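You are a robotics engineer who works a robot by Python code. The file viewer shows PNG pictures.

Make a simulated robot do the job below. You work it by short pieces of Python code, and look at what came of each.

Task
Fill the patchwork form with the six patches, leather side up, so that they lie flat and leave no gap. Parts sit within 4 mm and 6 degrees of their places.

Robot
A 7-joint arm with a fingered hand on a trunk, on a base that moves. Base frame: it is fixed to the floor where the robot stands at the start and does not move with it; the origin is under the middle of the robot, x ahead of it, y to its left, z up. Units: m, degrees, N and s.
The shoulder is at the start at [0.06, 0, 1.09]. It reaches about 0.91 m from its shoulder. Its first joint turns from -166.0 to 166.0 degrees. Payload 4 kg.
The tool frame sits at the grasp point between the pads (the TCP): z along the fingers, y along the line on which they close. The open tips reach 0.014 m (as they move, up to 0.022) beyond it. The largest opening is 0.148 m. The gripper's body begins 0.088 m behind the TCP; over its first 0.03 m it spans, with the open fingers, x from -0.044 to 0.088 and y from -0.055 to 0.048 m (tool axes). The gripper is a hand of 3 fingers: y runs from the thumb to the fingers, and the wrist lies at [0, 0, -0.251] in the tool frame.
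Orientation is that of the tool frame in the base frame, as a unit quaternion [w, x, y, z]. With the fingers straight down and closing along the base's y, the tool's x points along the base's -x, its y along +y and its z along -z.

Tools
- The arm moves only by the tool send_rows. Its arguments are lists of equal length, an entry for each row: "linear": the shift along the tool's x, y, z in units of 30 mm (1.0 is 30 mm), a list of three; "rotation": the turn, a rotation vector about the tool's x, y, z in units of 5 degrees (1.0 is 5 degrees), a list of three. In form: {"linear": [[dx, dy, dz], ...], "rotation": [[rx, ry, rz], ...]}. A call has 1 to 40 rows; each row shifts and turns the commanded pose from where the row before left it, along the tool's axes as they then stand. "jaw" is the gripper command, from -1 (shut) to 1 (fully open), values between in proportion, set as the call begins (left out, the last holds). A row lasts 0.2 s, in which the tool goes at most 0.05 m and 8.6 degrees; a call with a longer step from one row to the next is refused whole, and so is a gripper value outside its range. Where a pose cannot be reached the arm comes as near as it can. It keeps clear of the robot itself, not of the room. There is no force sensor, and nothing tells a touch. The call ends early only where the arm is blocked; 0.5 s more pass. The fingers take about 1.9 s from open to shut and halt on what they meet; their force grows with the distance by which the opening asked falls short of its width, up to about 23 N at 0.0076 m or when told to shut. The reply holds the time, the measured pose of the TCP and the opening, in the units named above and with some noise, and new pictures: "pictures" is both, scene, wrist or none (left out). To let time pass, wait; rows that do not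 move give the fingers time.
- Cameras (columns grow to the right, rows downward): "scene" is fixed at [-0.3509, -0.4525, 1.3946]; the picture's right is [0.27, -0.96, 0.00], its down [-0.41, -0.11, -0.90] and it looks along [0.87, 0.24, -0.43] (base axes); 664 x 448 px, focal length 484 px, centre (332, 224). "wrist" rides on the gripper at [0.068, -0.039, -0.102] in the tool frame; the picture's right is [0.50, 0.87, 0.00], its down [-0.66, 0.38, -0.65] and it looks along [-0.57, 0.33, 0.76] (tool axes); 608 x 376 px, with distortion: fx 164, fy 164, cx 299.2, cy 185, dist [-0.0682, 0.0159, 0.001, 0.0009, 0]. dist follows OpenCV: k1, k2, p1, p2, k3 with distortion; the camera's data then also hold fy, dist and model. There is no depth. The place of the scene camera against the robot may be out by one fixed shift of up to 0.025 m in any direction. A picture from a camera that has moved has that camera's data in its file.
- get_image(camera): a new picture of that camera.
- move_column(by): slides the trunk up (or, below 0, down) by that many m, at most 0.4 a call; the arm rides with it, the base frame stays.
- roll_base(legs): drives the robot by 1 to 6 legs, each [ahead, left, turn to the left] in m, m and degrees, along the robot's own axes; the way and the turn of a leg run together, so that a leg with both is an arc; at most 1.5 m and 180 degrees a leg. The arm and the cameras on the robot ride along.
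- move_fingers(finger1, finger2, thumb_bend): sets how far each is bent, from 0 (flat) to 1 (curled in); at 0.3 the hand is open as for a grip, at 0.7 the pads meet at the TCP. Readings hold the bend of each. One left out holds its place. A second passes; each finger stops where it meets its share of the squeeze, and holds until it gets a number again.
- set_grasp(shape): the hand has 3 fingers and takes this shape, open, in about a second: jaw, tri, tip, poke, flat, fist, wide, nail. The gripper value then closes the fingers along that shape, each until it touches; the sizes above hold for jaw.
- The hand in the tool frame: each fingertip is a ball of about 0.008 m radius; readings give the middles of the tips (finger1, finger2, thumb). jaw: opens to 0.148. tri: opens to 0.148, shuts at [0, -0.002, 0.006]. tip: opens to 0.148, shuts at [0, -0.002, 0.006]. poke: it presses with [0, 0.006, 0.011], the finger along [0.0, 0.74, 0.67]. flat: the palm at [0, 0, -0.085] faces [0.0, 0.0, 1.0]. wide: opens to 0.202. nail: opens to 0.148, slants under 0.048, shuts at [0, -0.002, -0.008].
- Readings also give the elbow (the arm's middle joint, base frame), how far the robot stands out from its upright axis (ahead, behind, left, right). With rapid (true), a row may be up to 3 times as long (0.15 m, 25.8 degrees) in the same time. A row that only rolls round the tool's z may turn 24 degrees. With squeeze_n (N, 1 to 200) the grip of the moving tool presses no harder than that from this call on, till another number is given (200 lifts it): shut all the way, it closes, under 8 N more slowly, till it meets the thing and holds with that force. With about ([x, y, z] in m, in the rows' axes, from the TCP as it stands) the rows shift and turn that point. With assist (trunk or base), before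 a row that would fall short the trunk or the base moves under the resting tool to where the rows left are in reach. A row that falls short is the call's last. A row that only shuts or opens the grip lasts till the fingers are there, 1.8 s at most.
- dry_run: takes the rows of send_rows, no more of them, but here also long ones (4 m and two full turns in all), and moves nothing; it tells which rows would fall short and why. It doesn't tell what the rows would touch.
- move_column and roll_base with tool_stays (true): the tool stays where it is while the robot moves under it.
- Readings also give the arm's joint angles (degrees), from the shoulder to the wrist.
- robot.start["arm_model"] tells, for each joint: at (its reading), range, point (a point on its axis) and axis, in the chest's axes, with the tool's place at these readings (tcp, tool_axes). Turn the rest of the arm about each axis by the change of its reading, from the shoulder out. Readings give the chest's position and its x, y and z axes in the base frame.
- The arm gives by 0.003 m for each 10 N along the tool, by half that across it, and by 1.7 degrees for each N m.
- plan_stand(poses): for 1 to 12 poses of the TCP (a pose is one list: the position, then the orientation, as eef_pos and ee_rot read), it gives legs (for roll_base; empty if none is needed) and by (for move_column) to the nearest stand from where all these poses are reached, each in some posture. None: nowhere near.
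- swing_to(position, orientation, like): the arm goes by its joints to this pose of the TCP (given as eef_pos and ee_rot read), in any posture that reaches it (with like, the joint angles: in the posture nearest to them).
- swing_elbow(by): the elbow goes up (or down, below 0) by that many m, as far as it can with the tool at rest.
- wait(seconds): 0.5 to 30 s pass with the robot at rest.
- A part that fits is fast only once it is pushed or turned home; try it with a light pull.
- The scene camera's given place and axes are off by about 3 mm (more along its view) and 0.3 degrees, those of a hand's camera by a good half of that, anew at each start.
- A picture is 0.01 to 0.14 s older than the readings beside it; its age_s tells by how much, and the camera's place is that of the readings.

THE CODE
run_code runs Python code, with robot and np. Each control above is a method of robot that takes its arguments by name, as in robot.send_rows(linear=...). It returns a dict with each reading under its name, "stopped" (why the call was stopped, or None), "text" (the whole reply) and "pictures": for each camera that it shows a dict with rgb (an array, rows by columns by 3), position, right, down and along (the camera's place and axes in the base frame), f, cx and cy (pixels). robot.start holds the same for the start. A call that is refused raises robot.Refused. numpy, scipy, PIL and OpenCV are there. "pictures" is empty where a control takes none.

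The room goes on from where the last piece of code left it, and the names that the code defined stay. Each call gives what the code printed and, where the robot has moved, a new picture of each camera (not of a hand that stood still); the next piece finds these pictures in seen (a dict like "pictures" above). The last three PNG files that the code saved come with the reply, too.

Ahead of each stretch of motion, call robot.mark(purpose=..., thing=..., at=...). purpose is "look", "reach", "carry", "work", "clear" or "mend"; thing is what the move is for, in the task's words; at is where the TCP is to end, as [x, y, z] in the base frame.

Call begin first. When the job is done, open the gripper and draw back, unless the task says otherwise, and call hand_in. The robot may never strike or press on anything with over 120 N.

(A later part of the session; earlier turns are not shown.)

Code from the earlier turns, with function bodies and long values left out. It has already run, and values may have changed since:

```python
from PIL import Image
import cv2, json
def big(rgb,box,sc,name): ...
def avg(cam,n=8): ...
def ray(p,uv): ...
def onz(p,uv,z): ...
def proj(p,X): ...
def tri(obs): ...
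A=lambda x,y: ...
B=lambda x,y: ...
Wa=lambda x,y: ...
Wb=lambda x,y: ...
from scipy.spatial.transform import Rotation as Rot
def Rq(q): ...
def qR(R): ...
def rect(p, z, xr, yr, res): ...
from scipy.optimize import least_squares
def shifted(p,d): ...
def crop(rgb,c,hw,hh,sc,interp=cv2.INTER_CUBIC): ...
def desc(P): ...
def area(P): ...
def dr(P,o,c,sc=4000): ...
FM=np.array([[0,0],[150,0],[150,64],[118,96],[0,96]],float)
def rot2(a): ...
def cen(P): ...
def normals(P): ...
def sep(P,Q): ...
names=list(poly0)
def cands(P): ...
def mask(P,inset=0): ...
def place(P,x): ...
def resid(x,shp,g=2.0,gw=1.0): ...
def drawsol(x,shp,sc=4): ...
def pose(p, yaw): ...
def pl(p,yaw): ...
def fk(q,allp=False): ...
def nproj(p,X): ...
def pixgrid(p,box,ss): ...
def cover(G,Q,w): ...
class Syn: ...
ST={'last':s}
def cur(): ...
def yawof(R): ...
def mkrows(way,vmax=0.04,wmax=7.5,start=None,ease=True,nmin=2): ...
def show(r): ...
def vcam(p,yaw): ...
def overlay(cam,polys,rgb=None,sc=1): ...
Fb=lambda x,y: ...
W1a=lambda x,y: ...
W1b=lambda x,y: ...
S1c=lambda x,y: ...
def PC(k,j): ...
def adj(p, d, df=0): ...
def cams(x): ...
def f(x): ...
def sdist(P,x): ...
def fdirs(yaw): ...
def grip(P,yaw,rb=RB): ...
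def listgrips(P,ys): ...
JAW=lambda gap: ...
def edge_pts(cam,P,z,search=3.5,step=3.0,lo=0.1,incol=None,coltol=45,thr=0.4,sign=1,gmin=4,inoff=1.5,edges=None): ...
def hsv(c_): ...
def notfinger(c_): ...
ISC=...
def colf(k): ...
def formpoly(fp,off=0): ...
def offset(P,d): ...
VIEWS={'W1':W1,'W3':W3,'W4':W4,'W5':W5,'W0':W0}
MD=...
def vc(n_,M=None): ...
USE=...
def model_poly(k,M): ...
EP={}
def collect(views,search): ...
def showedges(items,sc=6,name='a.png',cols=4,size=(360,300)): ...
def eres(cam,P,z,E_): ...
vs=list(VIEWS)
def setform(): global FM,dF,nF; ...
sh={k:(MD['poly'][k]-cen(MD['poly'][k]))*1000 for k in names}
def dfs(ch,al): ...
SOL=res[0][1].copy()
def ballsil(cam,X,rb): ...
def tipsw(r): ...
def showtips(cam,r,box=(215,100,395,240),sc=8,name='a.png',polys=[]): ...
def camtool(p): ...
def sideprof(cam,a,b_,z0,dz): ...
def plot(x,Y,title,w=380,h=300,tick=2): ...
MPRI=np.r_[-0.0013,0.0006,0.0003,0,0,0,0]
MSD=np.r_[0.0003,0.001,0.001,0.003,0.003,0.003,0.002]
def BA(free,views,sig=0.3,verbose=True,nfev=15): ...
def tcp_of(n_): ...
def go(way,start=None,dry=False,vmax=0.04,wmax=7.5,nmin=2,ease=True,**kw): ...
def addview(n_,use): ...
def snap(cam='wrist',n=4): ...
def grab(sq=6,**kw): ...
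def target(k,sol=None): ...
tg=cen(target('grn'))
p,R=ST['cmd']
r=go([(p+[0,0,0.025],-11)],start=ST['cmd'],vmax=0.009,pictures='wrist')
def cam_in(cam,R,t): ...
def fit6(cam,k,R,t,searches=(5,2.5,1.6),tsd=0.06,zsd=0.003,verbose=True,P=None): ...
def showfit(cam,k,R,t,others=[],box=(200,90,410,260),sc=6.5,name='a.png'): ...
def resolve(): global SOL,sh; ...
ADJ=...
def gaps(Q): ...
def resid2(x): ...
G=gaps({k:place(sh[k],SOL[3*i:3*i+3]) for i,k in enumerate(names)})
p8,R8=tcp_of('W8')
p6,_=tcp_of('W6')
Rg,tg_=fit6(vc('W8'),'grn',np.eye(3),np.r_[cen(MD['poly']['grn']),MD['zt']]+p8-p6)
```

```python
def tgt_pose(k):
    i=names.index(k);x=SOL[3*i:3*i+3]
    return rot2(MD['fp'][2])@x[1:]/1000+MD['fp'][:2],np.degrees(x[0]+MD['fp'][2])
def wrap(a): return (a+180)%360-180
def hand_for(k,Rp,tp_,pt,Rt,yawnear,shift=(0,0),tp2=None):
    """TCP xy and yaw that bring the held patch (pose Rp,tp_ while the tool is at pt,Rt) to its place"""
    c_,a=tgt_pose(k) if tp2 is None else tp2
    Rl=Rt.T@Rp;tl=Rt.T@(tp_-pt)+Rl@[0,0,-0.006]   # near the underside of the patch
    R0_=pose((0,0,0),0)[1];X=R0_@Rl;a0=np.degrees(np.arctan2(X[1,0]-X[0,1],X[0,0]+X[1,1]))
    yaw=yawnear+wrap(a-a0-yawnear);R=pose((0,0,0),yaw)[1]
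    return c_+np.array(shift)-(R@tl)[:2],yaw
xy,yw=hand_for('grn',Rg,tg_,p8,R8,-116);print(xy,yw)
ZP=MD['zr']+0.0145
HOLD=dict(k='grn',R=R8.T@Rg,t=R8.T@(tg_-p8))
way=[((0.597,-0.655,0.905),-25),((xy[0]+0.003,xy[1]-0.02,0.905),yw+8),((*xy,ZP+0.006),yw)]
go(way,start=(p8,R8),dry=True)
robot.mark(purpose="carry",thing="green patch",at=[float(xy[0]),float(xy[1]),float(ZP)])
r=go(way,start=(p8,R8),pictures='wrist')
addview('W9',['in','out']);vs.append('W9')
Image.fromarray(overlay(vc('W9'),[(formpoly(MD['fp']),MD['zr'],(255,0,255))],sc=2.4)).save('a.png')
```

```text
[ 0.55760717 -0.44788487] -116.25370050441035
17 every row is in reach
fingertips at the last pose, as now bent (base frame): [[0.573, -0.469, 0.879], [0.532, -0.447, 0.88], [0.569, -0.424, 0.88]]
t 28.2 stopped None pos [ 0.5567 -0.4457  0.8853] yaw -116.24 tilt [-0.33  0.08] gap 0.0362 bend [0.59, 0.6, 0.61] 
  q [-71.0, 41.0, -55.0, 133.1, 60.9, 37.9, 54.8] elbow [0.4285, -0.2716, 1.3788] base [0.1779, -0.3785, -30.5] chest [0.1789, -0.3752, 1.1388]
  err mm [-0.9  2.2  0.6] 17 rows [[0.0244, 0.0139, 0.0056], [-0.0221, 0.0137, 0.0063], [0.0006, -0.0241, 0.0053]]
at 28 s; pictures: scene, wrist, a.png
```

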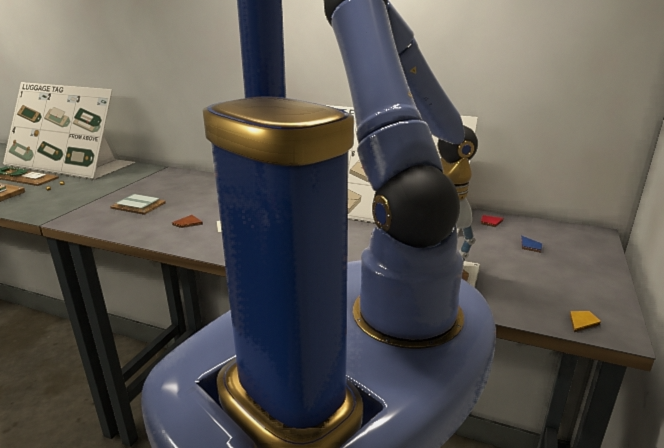

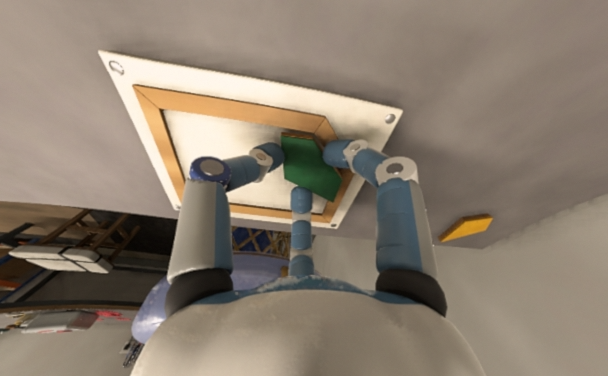

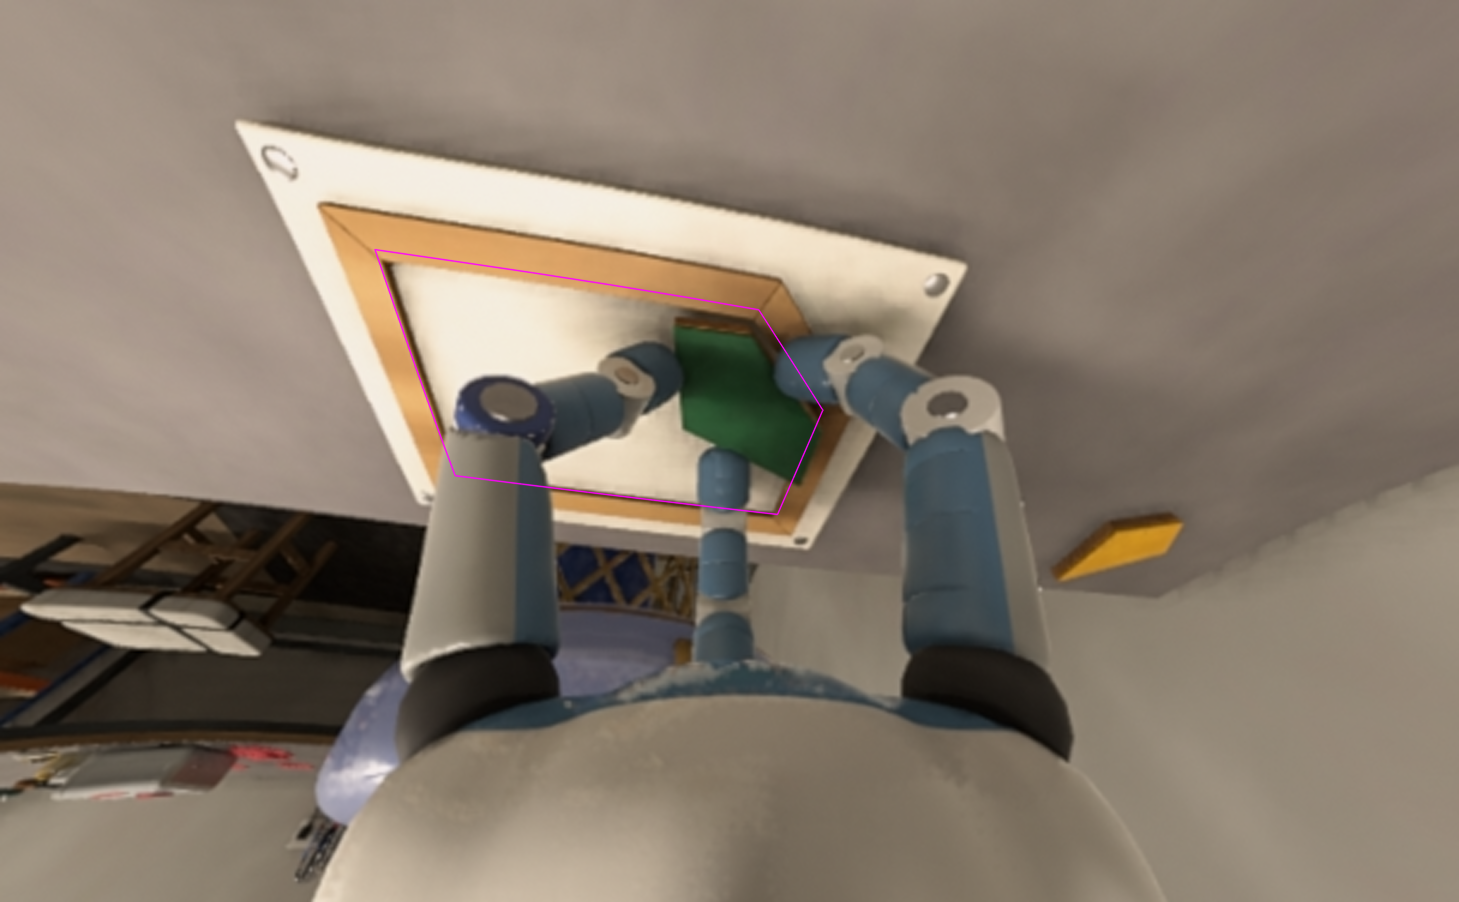

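```python
MD['bd']=np.array([-0.030,0.181,-0.029,0.127]);MD['zb']=MD['zr']-0.003
ISC['brd']=lambda h,s,v: s<.27 and v>.6
def model_poly(k,M):
    if k=='in':return formpoly(M['fp']),M['zr']
    if k=='out':return formpoly(M['fp'],M['rw']),M['zr']
    if k=='brd':
        u0,u1,v0,v1=M['bd'];return np.array([[u0,v0],[u1,v0],[u1,v1],[u0,v1]])@rot2(M['fp'][2]).T+M['fp'][:2],M['zb']
    return M['poly'][k],M['zt']
DVS=np.r_[[0.0007]*3,[0.0015]*3]
def BA(free,views,sig=0.3,verbose=True,nfev=10):
    def pack(M): return np.r_[M['mount'],M['zt'],M['zr'],M['rw'],M['fp'],M['bd'],M['zb'],np.concatenate([M['poly'][k].ravel() for k in free]) if free else [],np.concatenate([M['dv'][v] for v in views])]
    def unpack(x):
        M=dict(mount=x[:7],zt=x[7],zr=x[8],rw=x[9],fp=x[10:17],bd=x[17:21],zb=x[21],poly=dict(MD['poly']),dv=dict(MD['dv']));j=22
        for k in free:m=MD['poly'][k].size;M['poly'][k]=x[j:j+m].reshape(-1,2);j+=m
        for v in views:M['dv'][v]=x[j:j+6];j+=6
        return M
    x0=pack(MD)
    NP={(n_,k):(lambda d:d/np.linalg.norm(d,axis=1)[:,None])(ray(dict(VIEWS[n_],right=np.array([1.,0,0]),down=np.array([0,1.,0]),along=np.array([0,0,1.])),EP[n_,k][:,1:])) for n_ in views for k in USE[n_] if len(EP[n_,k])}
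    def f(x):
        M=unpack(x);r=[]
        for n_ in views:
            cam=vc(n_,M);Mx=np.c_[cam['right']/(1+M['mount'][6]),cam['down']/(1+M['mount'][6]),cam['along']]
            for k in USE[n_]:
                if (n_,k) not in NP:continue
                P,z=model_poly(k,M);a=np.c_[P,np.full(len(P),z)]-cam['position'];nn=np.cross(a,np.roll(a,-1,0));nn/=np.linalg.norm(nn,axis=1)[:,None]
                e_=((nn@Mx)[EP[n_,k][:,0].astype(int)]*NP[n_,k]).sum(1)*164/sig
                r.append(np.sign(e_)*np.sqrt(np.log1p(e_*e_))*0.7)
            r.append(M['dv'][n_]/DVS)
        r.append((M['mount']-MPRI)/MSD);r.append((x-x0)[7:len(x)-6*len(views)]/0.01)
        return np.concatenate(r)
    o=least_squares(lambda y:f(x0+y/1000),np.zeros(len(x0)),jac=lambda y:(lambda f0:np.array([(f(x0+(y+0.002*e_)/1000)-f0)/0.002 for e_ in np.eye(len(y))]).T)(f(x0+y/1000)),max_nfev=nfev)
    MD.update(unpack(x0+o.x/1000))
    if verbose:
        sd=np.sqrt(np.diag(np.linalg.inv(o.jac.T@o.jac)))
        print('cost',round(o.cost,1),len(o.fun),'mount',(MD['mount']*1000).round(2),'+-',sd[:7].round(2),'\nzt %.4f+-%.1f zr %.4f zb %.4f rw %.4f'%(MD['zt'],sd[7],MD['zr'],MD['zb'],MD['rw']),'fp',MD['fp'].round(4),np.degrees(MD['fp'][2]).round(2),'bd',MD['bd'].round(4))
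        for k in free:print(k,cen(MD['poly'][k]).round(4),desc(MD['poly'][k]))
        print({v:(MD['dv'][v]*1000).round(1).tolist() for v in views})
for n_ in('W1','W3','W4','W9'):USE[n_].append('brd')
MD['dv']['W9']=np.r_[0,-0.0025,0.002,0,0,0]
collect(['W1','W3','W4'],2.5)
for se in (5,2.5,1.6):
    collect(['W9'],se);BA(names,vs,sig=1.0 if se>3 else 0.3,verbose=se<2)
    if se<3:collect(['W1','W3','W4'],1.8)
showedges([('W9',k) for k in ('in','out','brd')]+[('W4','brd')],name='b.png',cols=2,size=(750,500))
```

```text
cost 115.5 1824 mount [-1.41 -0.12 -0.65  0.86  1.83 -1.8  -0.06] +- [0.25 0.74 0.81 1.29 1.25 1.28 1.72] 
zt 0.8574+-1.1 zr 0.8643 zb 0.8595 rw 0.0130 fp [ 0.4989 -0.3273 -1.6804  0.1511  0.0978  0.0341  0.0338] -96.28 bd [-0.0294  0.1803 -0.0291  0.1266]
yel [ 0.4544 -0.7017] v0 52.8° |60.7|  v1 99.3° |32.8|  v2 99.1° |34.9|  v3 108.8° |54.5|  A=1884
grn [ 0.6106 -0.6865] v0 80.0° |38.4|  v1 125.4° |55.6|  v2 64.2° |28.3|  v3 135.2° |47.3|  v4 135.2° |23.2|  A=2056
blu [ 0.7431 -0.6362] v0 99.1° |40.6|  v1 91.8° |32.4|  v2 113.9° |56.3|  v3 55.2° |57.6|  A=1987
red [ 0.8572 -0.5485] v0 100.7° |38.1|  v1 101.1° |50.5|  v2 69.5° |56.2|  v3 88.7° |41.1|  A=2098
blk [ 0.6766 -0.1691] v0 89.3° |40.2|  v1 108.6° |49.7|  v2 80.8° |56.1|  v3 81.3° |56.2|  A=2507
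brn [0.6464 0.2192] v0 126.6° |53.6|  v1 72.1° |58.1|  v2 81.9° |62.8|  v3 79.3° |34.6|  A=2552
{'W1': [0.1, -0.4, -0.2, -0.0, 0.2, 1.6], 'W3': [0.1, 0.2, 0.3, -0.4, 0.5, -0.5], 'W4': [-0.7, -0.5, 0.6, -0.0, -1.7, 0.7], 'W5': [-0.5, 0.6, -0.5, 0.3, 1.9, -4.1], 'W0': [0.2, -0.0, 0.4, -0.2, 1.1, 0.3], 'W6': [0.8, -0.1, 1.1, -0.2, -0.7, 1.6], 'W8': [-0.5, -0.1, -1.3, -0.0, -1.4, 1.6], 'W9': [-0.1, -0.2, -0.8, 0.7, 0.5, -1.6]}
at 28 s; pictures: b.png
```

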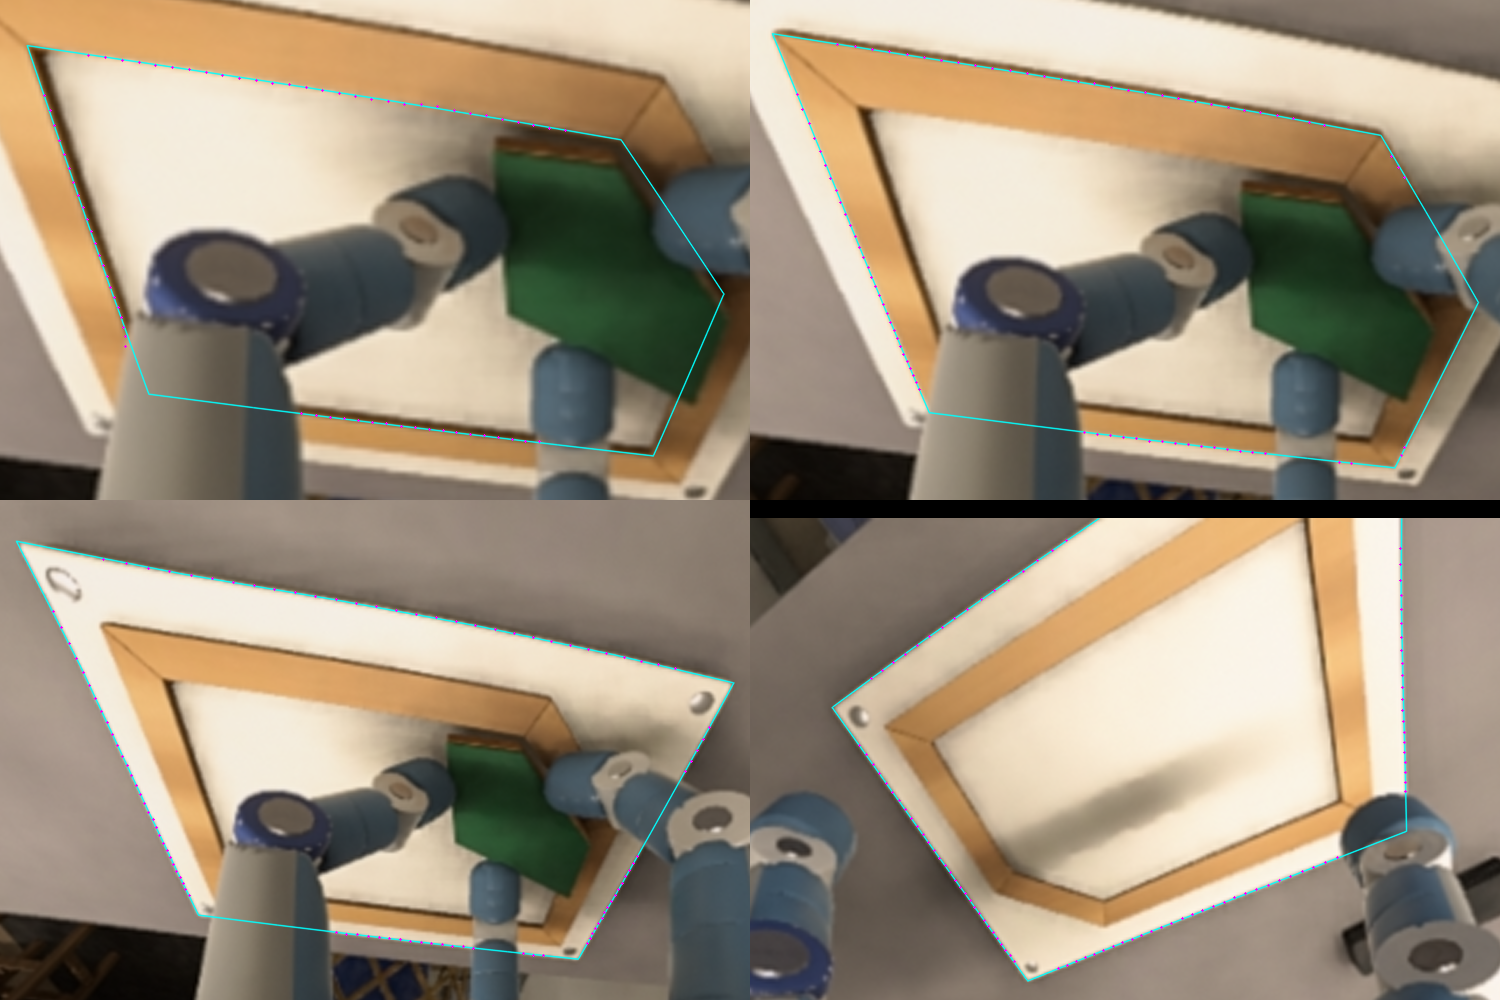

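```python
dz=np.arange(-0.014,0.006,0.0002);t=[]
cam=vc('W9');P,z=model_poly('in',MD)
t.append(plot(dz*1000,sideprof(cam,P[4],P[4]+(P[0]-P[4])*0.45,z,dz),'in left'))
t.append(plot(dz*1000,sideprof(cam,P[0]+(P[1]-P[0])*0.4,P[0]+(P[1]-P[0])*0.8,z,dz),'in near'))
P,z=model_poly('out',MD);t.append(plot(dz*1000,sideprof(cam,P[3],P[4],z,dz),'out far'))
P,z=model_poly('brd',MD);t.append(plot(dz*1000,sideprof(cam,P[2],P[3],z,dz),'board far'))
Image.fromarray(np.hstack(t)).save('b.png')
resolve()
p9,R9=tcp_of('W9')
Rg,tg_=fit6(cam,'grn',R9@HOLD['R'],p9+R9@HOLD['t']);print('in tool',R9.T@(tg_-p9),HOLD['t'])
showfit(cam,'grn',Rg,tg_,others=[(target('grn'),tg_[2],(255,255,0))])
xy,yw=hand_for('grn',Rg,tg_,p9,R9,-116);print(p9,yawof(R9),xy,yw,(xy-p9[:2])*1000)
```

```text
grn n [13 18  9 13 14] med px 0.11 t [ 0.5543 -0.4554  0.8776] rot -106.21 tilt [-0.3 -1.9] sd [ 0.4  0.1  0.6  9.5 12.9  5.1]
in tool [0.00283899 0.00943383 0.00712887] [0.00177805 0.00938058 0.00691657]
[ 0.55596397 -0.44564616  0.88471976] -116.14666008969645 [ 0.55546011 -0.44648896] -117.48371912949767 [-0.5038621  -0.84280003]
at 28 s; pictures: b.png, a.png
```

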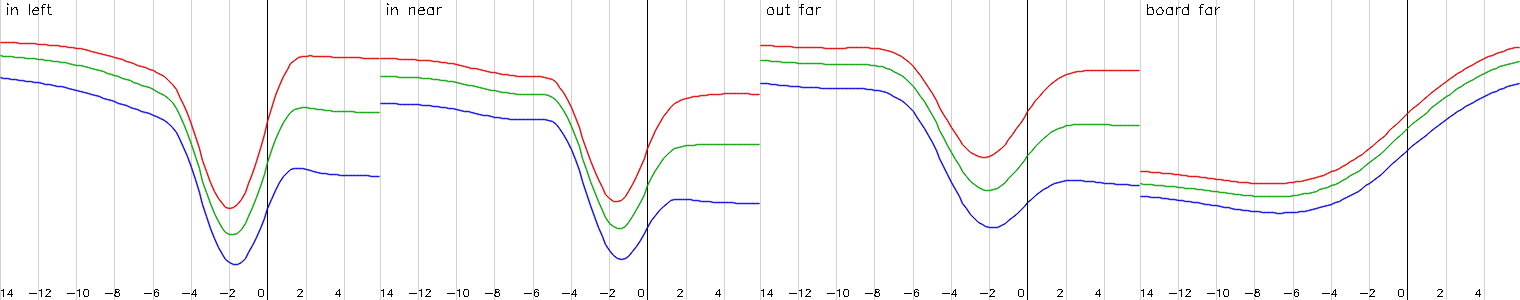

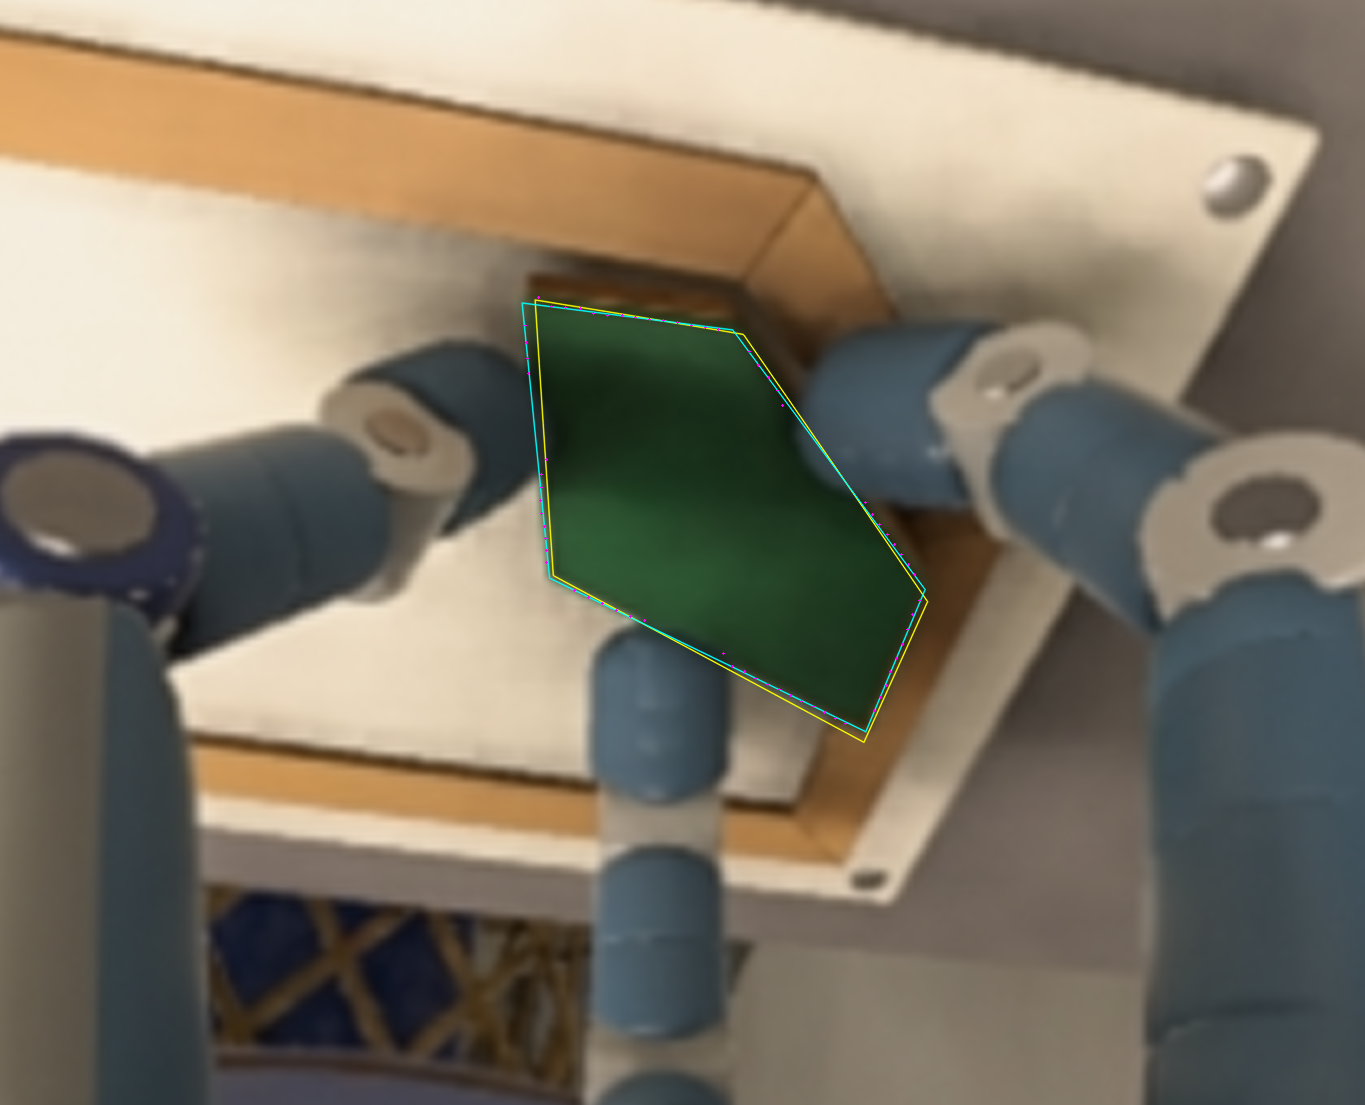

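```python
def loc(n_,searches=(4,1.6),keys=('in','out','brd'),verbose=True):
    """fit only this view's camera pose against the fixed model"""
    for se in searches:
        collect([n_],se);sig=0.8 if se>3 else 0.3
        def f(y):
            M=dict(MD);M['dv']={n_:y/1000};cam=vc(n_,M)
            e_=np.concatenate([eres(cam,*model_poly(k,M),EP[n_,k]) for k in USE[n_]])/sig
            return np.r_[np.sign(e_)*np.sqrt(np.log1p(e_*e_))*0.7,y/1000/(DVS*1.4)]
        o=least_squares(f,MD['dv'][n_]*1000+1e-3);MD['dv'][n_]=o.x/1000
    if verbose:print(n_,'dv',o.x.round(1),'cost %.1f n %d'%(o.cost,len(o.fun)),'tcp',tcp_of(n_)[0].round(4),'yaw %.2f'%yawof(tcp_of(n_)[1]))
xy2=xy+[-0.0002,0.0003]
r=go([((*xy2,p9[2]-0.002),yw),((*xy2,0.8779),yw)],start=(p9,R9),vmax=0.004,pictures='wrist')
HOLD=dict(k='grn',R=R9.T@Rg,t=R9.T@(tg_-p9))
def checkheld(n_,use=('in','out','brd')):
    addview(n_,use);loc(n_);p,R=tcp_of(n_);k=HOLD['k']
    Rg,tg_=fit6(vc(n_),k,R@HOLD['R'],p+R@HOLD['t'],searches=(3,1.6));print('in tool',(R.T@(tg_-p)*1000).round(1),'was',(HOLD['t']*1000).round(1))
    showfit(vc(n_),k,Rg,tg_,others=[(target(k),tg_[2],(255,255,0))])
    xy,yw=hand_for(k,Rg,tg_,p,R,ST['yaw']);print('correction mm',((xy-p[:2])*1000).round(1),'deg %.1f'%wrap(yw-yawof(R)),'underside',((np.c_[sh[k]/1000,np.full(len(sh[k]),-.008)]@Rg.T+tg_)[:,2]).round(4))
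    return p,R,Rg,tg_,xy,yw
p,R,Rg,tg_,xy,yw=checkheld('W10')
```

```text
t 29.2 stopped None pos [ 0.5567 -0.4476  0.881 ] yaw -117.54 tilt [-0.08 -0.33] gap 0.0367 bend [0.6, 0.6, 0.61] 
  q [-70.2, 41.7, -54.2, 133.1, 62.3, 37.2, 54.9] elbow [0.433, -0.2733, 1.3751] base [0.1779, -0.3785, -30.5] chest [0.1791, -0.3749, 1.1398]
  err mm [ 1.4 -1.4  3.1] 4 rows [[0.0228, 0.0135, 0.0047], [-0.0243, 0.0137, 0.0053], [0.0006, -0.0241, 0.0053]]
W10 dv [ 0.2  0.  -0.5 -0.  -0.5  1. ] cost 9.7 n 255 tcp [ 0.5562 -0.4473  0.88  ] yaw -117.65
grn n [12 17  9 13 14] med px 0.11 t [ 0.5542 -0.4565  0.8736] rot -108.59 tilt [-2.   0.1] sd [ 0.4  0.1  0.6  9.6 11.9  5.1]
in tool [2.5 9.1 6.4] was [2.8 9.4 7.1]
correction mm [-0.8  0.5] deg 1.1 underside [0.8667 0.8654 0.8644 0.8653 0.8666]
at 29 s; pictures: scene, wrist, a.png
```

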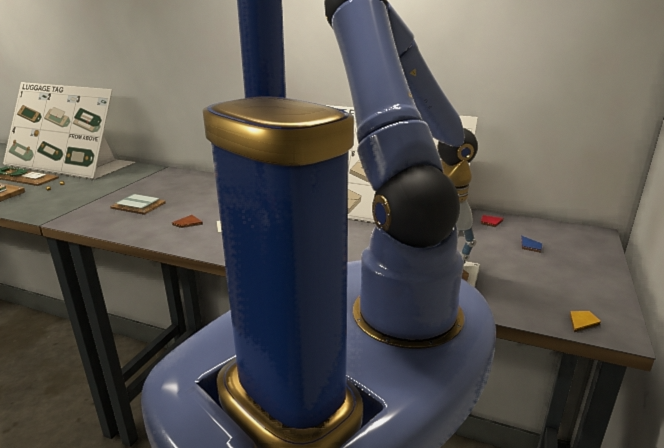

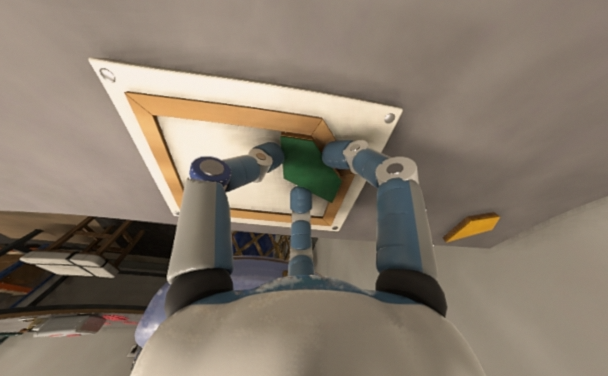

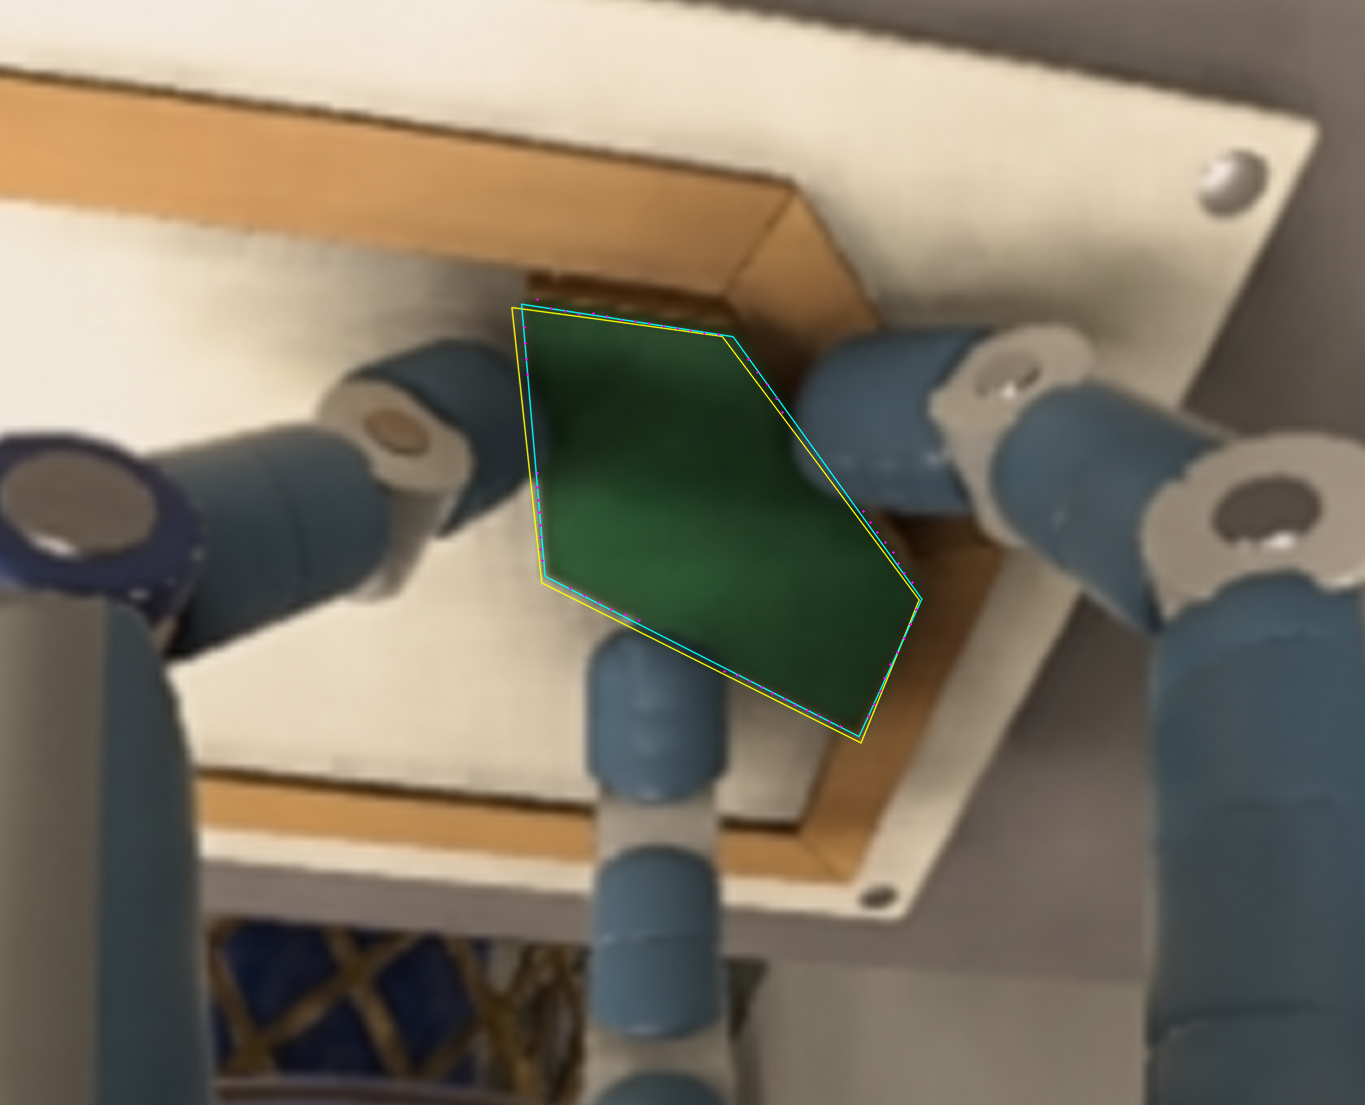

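```python
p,R=ST['cmd']
r=go([(p+[0,0,0.0023],ST['yaw'])],start=ST['cmd'],vmax=0.004,nmin=2,ease=False,pictures='wrist')
p,R,Rg,tg_,xy,yw=checkheld('W11')
```

```text
t 29.8 stopped None pos [ 0.5575 -0.4464  0.8806] yaw -117.54 tilt [0.03 0.11] gap 0.0367 bend [0.6, 0.6, 0.61] 
  q [-70.2, 41.4, -54.2, 133.2, 62.2, 37.3, 54.9] elbow [0.4347, -0.2754, 1.3781] base [0.1779, -0.3785, -30.5] chest [0.1794, -0.3749, 1.1396]
  err mm [ 2.2 -0.2  0.4] 2 rows [[0.0228, 0.0135, 0.0047], [-0.0243, 0.0137, 0.0053], [0.0006, -0.0241, 0.0053]]
W11 dv [-0.4 -0.3  1.9  2.  -0.9  2.9] cost 13.8 n 263 tcp [ 0.5563 -0.447   0.88  ] yaw -117.73
grn n [12 17  8 13 14] med px 0.11 t [ 0.5543 -0.4563  0.8738] rot -108.82 tilt [-2.4  0.1] sd [ 0.4  0.1  0.6  9.3 12.1  5.2]
in tool [2.6 9.1 6.2] was [2.8 9.4 7.1]
correction mm [-1.1  0.3] deg 1.3 underside [0.8671 0.8655 0.8643 0.8655 0.867 ]
at 30 s; pictures: scene, wrist, a.png
```

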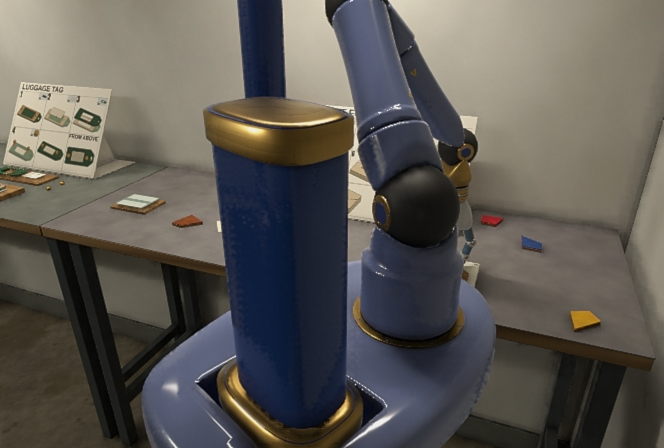

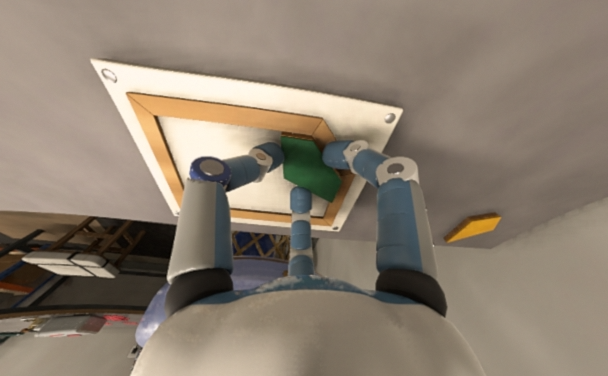

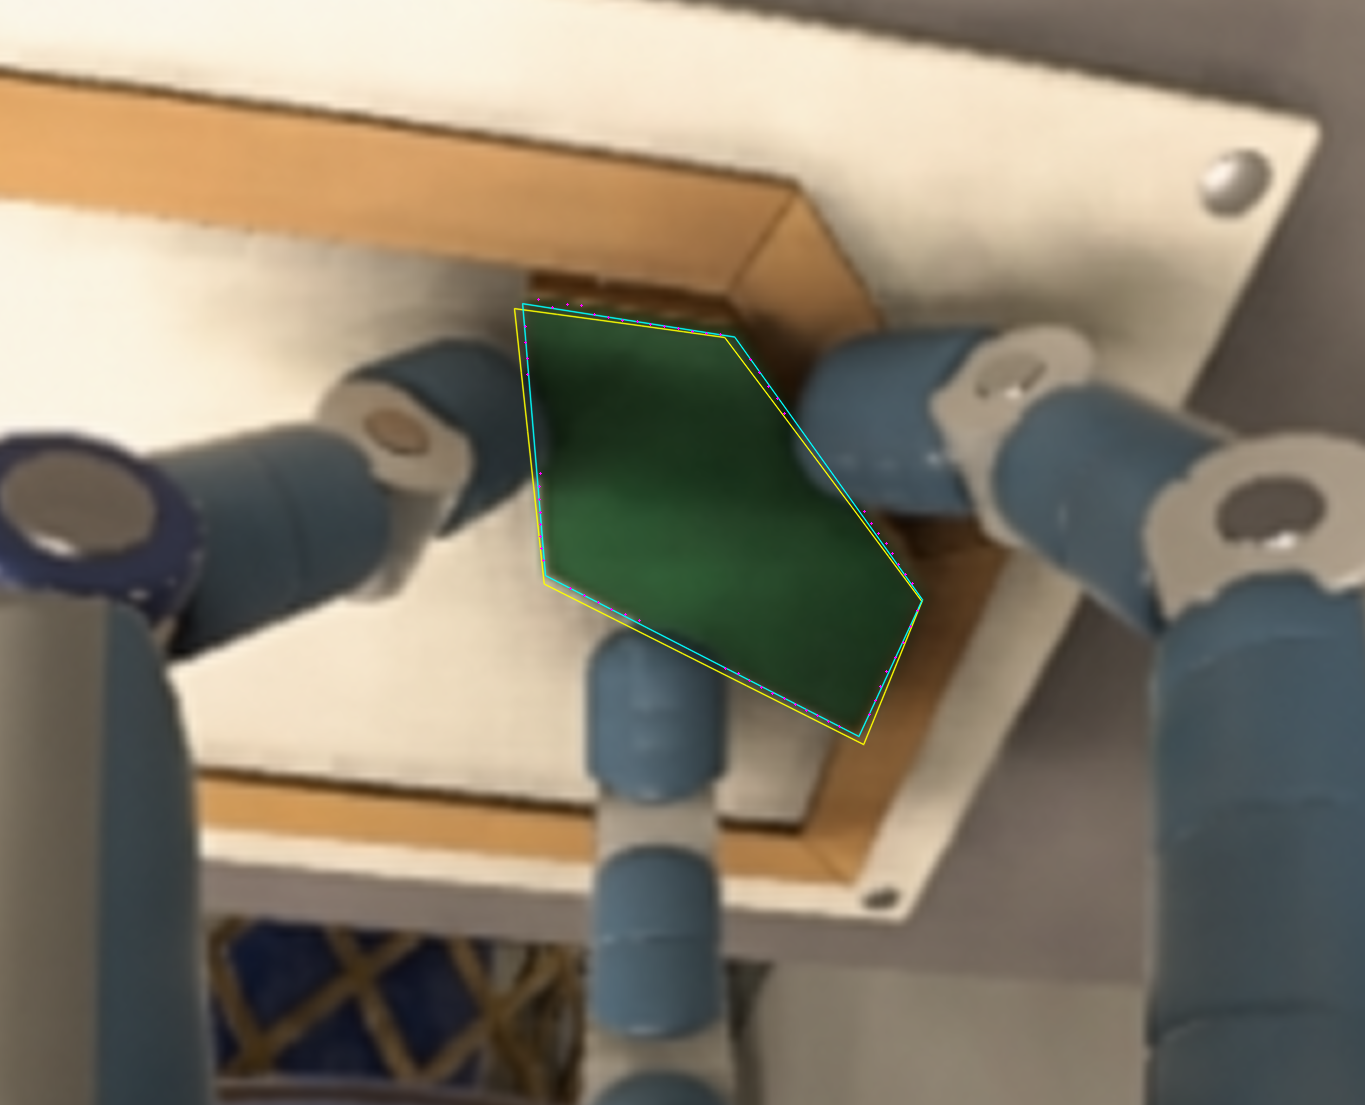

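```python
def go(way,start=None,dry=False,vmax=0.04,wmax=7.5,nmin=2,ease=True,hold=0,**kw):
    lin,ro=mkrows(way,vmax,wmax,start=start,nmin=nmin,ease=ease);lin+=[[0,0,0]]*hold;ro+=[[0,0,0]]*hold
    if dry:
        print(len(lin),robot.dry_run(linear=lin,rotation=ro)['text']);return
    kw.setdefault('pictures','wrist')
    r=robot.send_rows(linear=lin,rotation=ro,**kw);ST['last']=r;ST['yaw']=way[-1][1];ST['cmd']=pose(*way[-1]);show(r)
    print('  err mm',((np.array(r['eef_pos'])-way[-1][0])*1000).round(1),len(lin),'rows',r['fingertips']);return r
p,R=ST['cmd']
r=go([(p+[-0.0004,0.0,0.001],ST['yaw']+1.2)],start=ST['cmd'],vmax=0.004,nmin=1,ease=False,hold=2)
p,R,Rg,tg_,xy,yw=checkheld('W12')
```

```text
t 30.5 stopped None pos [ 0.5554 -0.4472  0.8805] yaw -116.49 tilt [-0.11  0.03] gap 0.0362 bend [0.59, 0.6, 0.61] 
  q [-70.8, 41.9, -55.0, 133.3, 63.0, 37.9, 53.2] elbow [0.4315, -0.2725, 1.3787] base [0.1779, -0.3785, -30.5] chest [0.1791, -0.375, 1.14]
  err mm [ 0.5 -1.  -0.7] 3 rows [[0.0239, 0.0143, 0.0063], [-0.0222, 0.0137, 0.0049], [0.0006, -0.0241, 0.0053]]
W12 dv [-0.5  0.   0.6  1.8 -1.   0.6] cost 9.5 n 253 tcp [ 0.5556 -0.4468  0.8812] yaw -116.66
grn n [13 17  9 13 14] med px 0.09 t [ 0.554  -0.4566  0.8744] rot -106.55 tilt [-1.3 -0.9] sd [ 0.3  0.1  0.6  9.6 12.2  4.8]
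in tool [2.9 9.5 6.9] was [2.8 9.4 7.1]
correction mm [-0.2  0.5] deg -1.0 underside [0.8675 0.8666 0.8651 0.8657 0.8671]
at 31 s; pictures: scene, wrist, a.png
```

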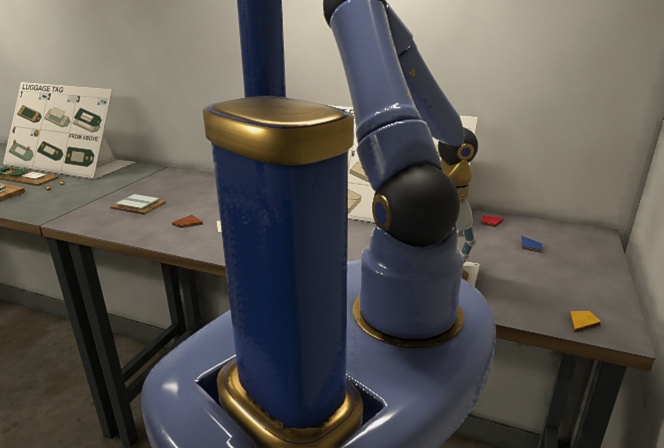

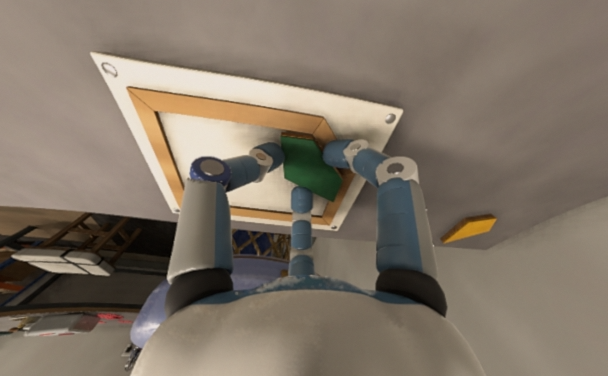

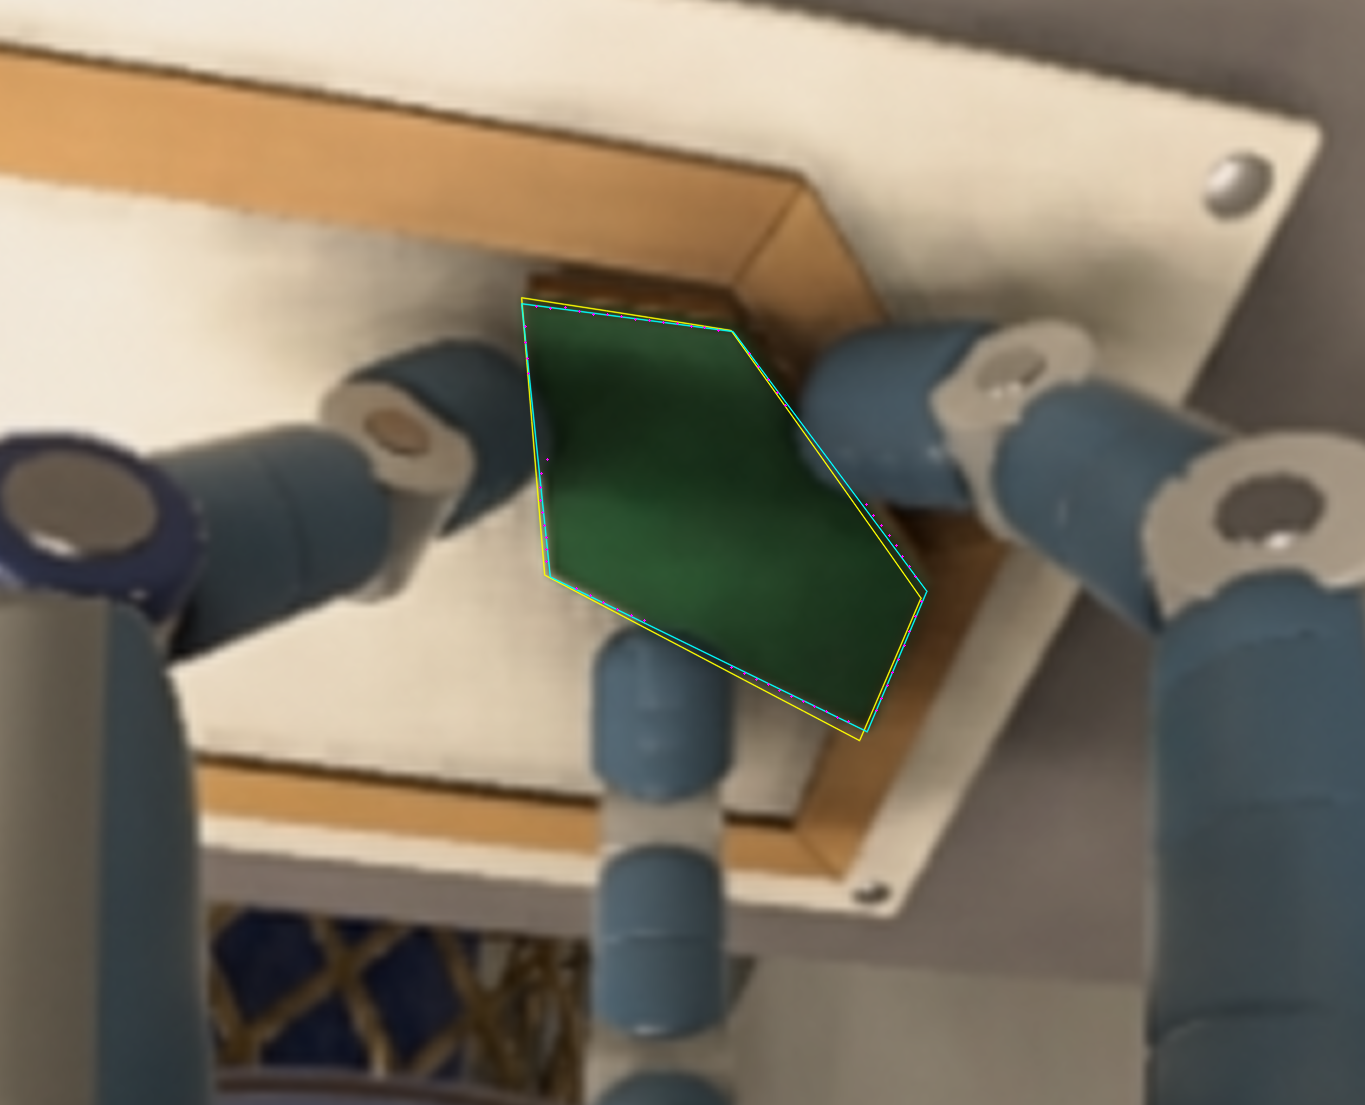

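```python
p,R=ST['cmd']
r=go([(p+[-0.0007,0.0003,0.0],ST['yaw']-1.3)],start=ST['cmd'],vmax=0.004,nmin=1,ease=False,hold=1)
p,R,Rg,tg_,xy,yw=checkheld('W13')
def release(gap,n=3):
    r=robot.send_rows(linear=[[0,0,0]]*n,rotation=[[0,0,0]]*n,jaw=JAW(gap),pictures='wrist');ST['last']=r;show(r);print(r['fingertips']);return r
robot.mark(purpose="clear",thing="green patch",at=[float(v) for v in ST['cmd'][0]])
r=release(0.054)
addview('W14',['in','out','brd']);loc('W14')
R2,t2=fit6(vc('W14'),'grn',Rot.from_rotvec([0,0,np.radians(tgt_pose('grn')[1])]).as_matrix(),np.r_[tgt_pose('grn')[0],0.868])
print(tgt_pose('grn'));showfit(vc('W14'),'grn',R2,t2,others=[(target('grn'),0.868,(255,255,0))],name='b.png')
```

```text
t 31.0 stopped None pos [ 0.5555 -0.4468  0.881 ] yaw -117.66 tilt [ 0. -0.] gap 0.0361 bend [0.59, 0.6, 0.61] 
  q [-71.0, 41.9, -55.1, 133.6, 63.3, 37.9, 54.1] elbow [0.4328, -0.2707, 1.3785] base [0.1779, -0.3785, -30.5] chest [0.179, -0.3751, 1.1399]
  err mm [ 1.3 -0.9 -0.2] 2 rows [[0.0239, 0.0143, 0.0063], [-0.0222, 0.0137, 0.0049], [0.0006, -0.0241, 0.0053]]
W13 dv [-1.1 -0.9  0.2  0.7  0.5 -2.1] cost 11.2 n 259 tcp [ 0.5551 -0.4466  0.8808] yaw -117.55
grn n [13 17  9 13 14] med px 0.10 t [ 0.5533 -0.4563  0.8737] rot -107.16 tilt [-1.4 -0.9] sd [ 0.4  0.1  0.6  9.3 12.5  5.3]
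in tool [2.9 9.5 7.1] was [2.8 9.4 7.1]
correction mm [0.3 0.2] deg -0.4 underside [0.8668 0.8659 0.8644 0.865  0.8664]
t 32.9 stopped None pos [ 0.5558 -0.4472  0.8812] yaw -117.54 tilt [-0.03 -0.11] gap 0.0546 bend [0.54, 0.55, 0.56] 
  q [-71.1, 41.9, -55.2, 133.5, 63.2, 37.8, 54.1] elbow [0.4328, -0.2707, 1.3785] base [0.1779, -0.3786, -30.5] chest [0.1791, -0.3752, 1.14]
[[0.0327, 0.0181, 0.0056], [-0.0299, 0.0177, 0.0056], [0.0, -0.0352, 0.0057]]
W14 dv [-1.4 -0.3  0.6  0.9 -1.6  1.4] cost 11.3 n 242 tcp [ 0.5546 -0.4465  0.881 ] yaw -117.74
grn n [17 23  8 22 13] med px 0.10 t [ 0.5525 -0.456   0.8718] rot -105.64 tilt [-0.9  4. ] sd [ 0.3  0.1  0.5  8.3 12.9  5.4]
(array([ 0.55368676, -0.45597295]), np.float64(-107.5358698541383))
at 33 s; pictures: scene, wrist, a.png, b.png
```

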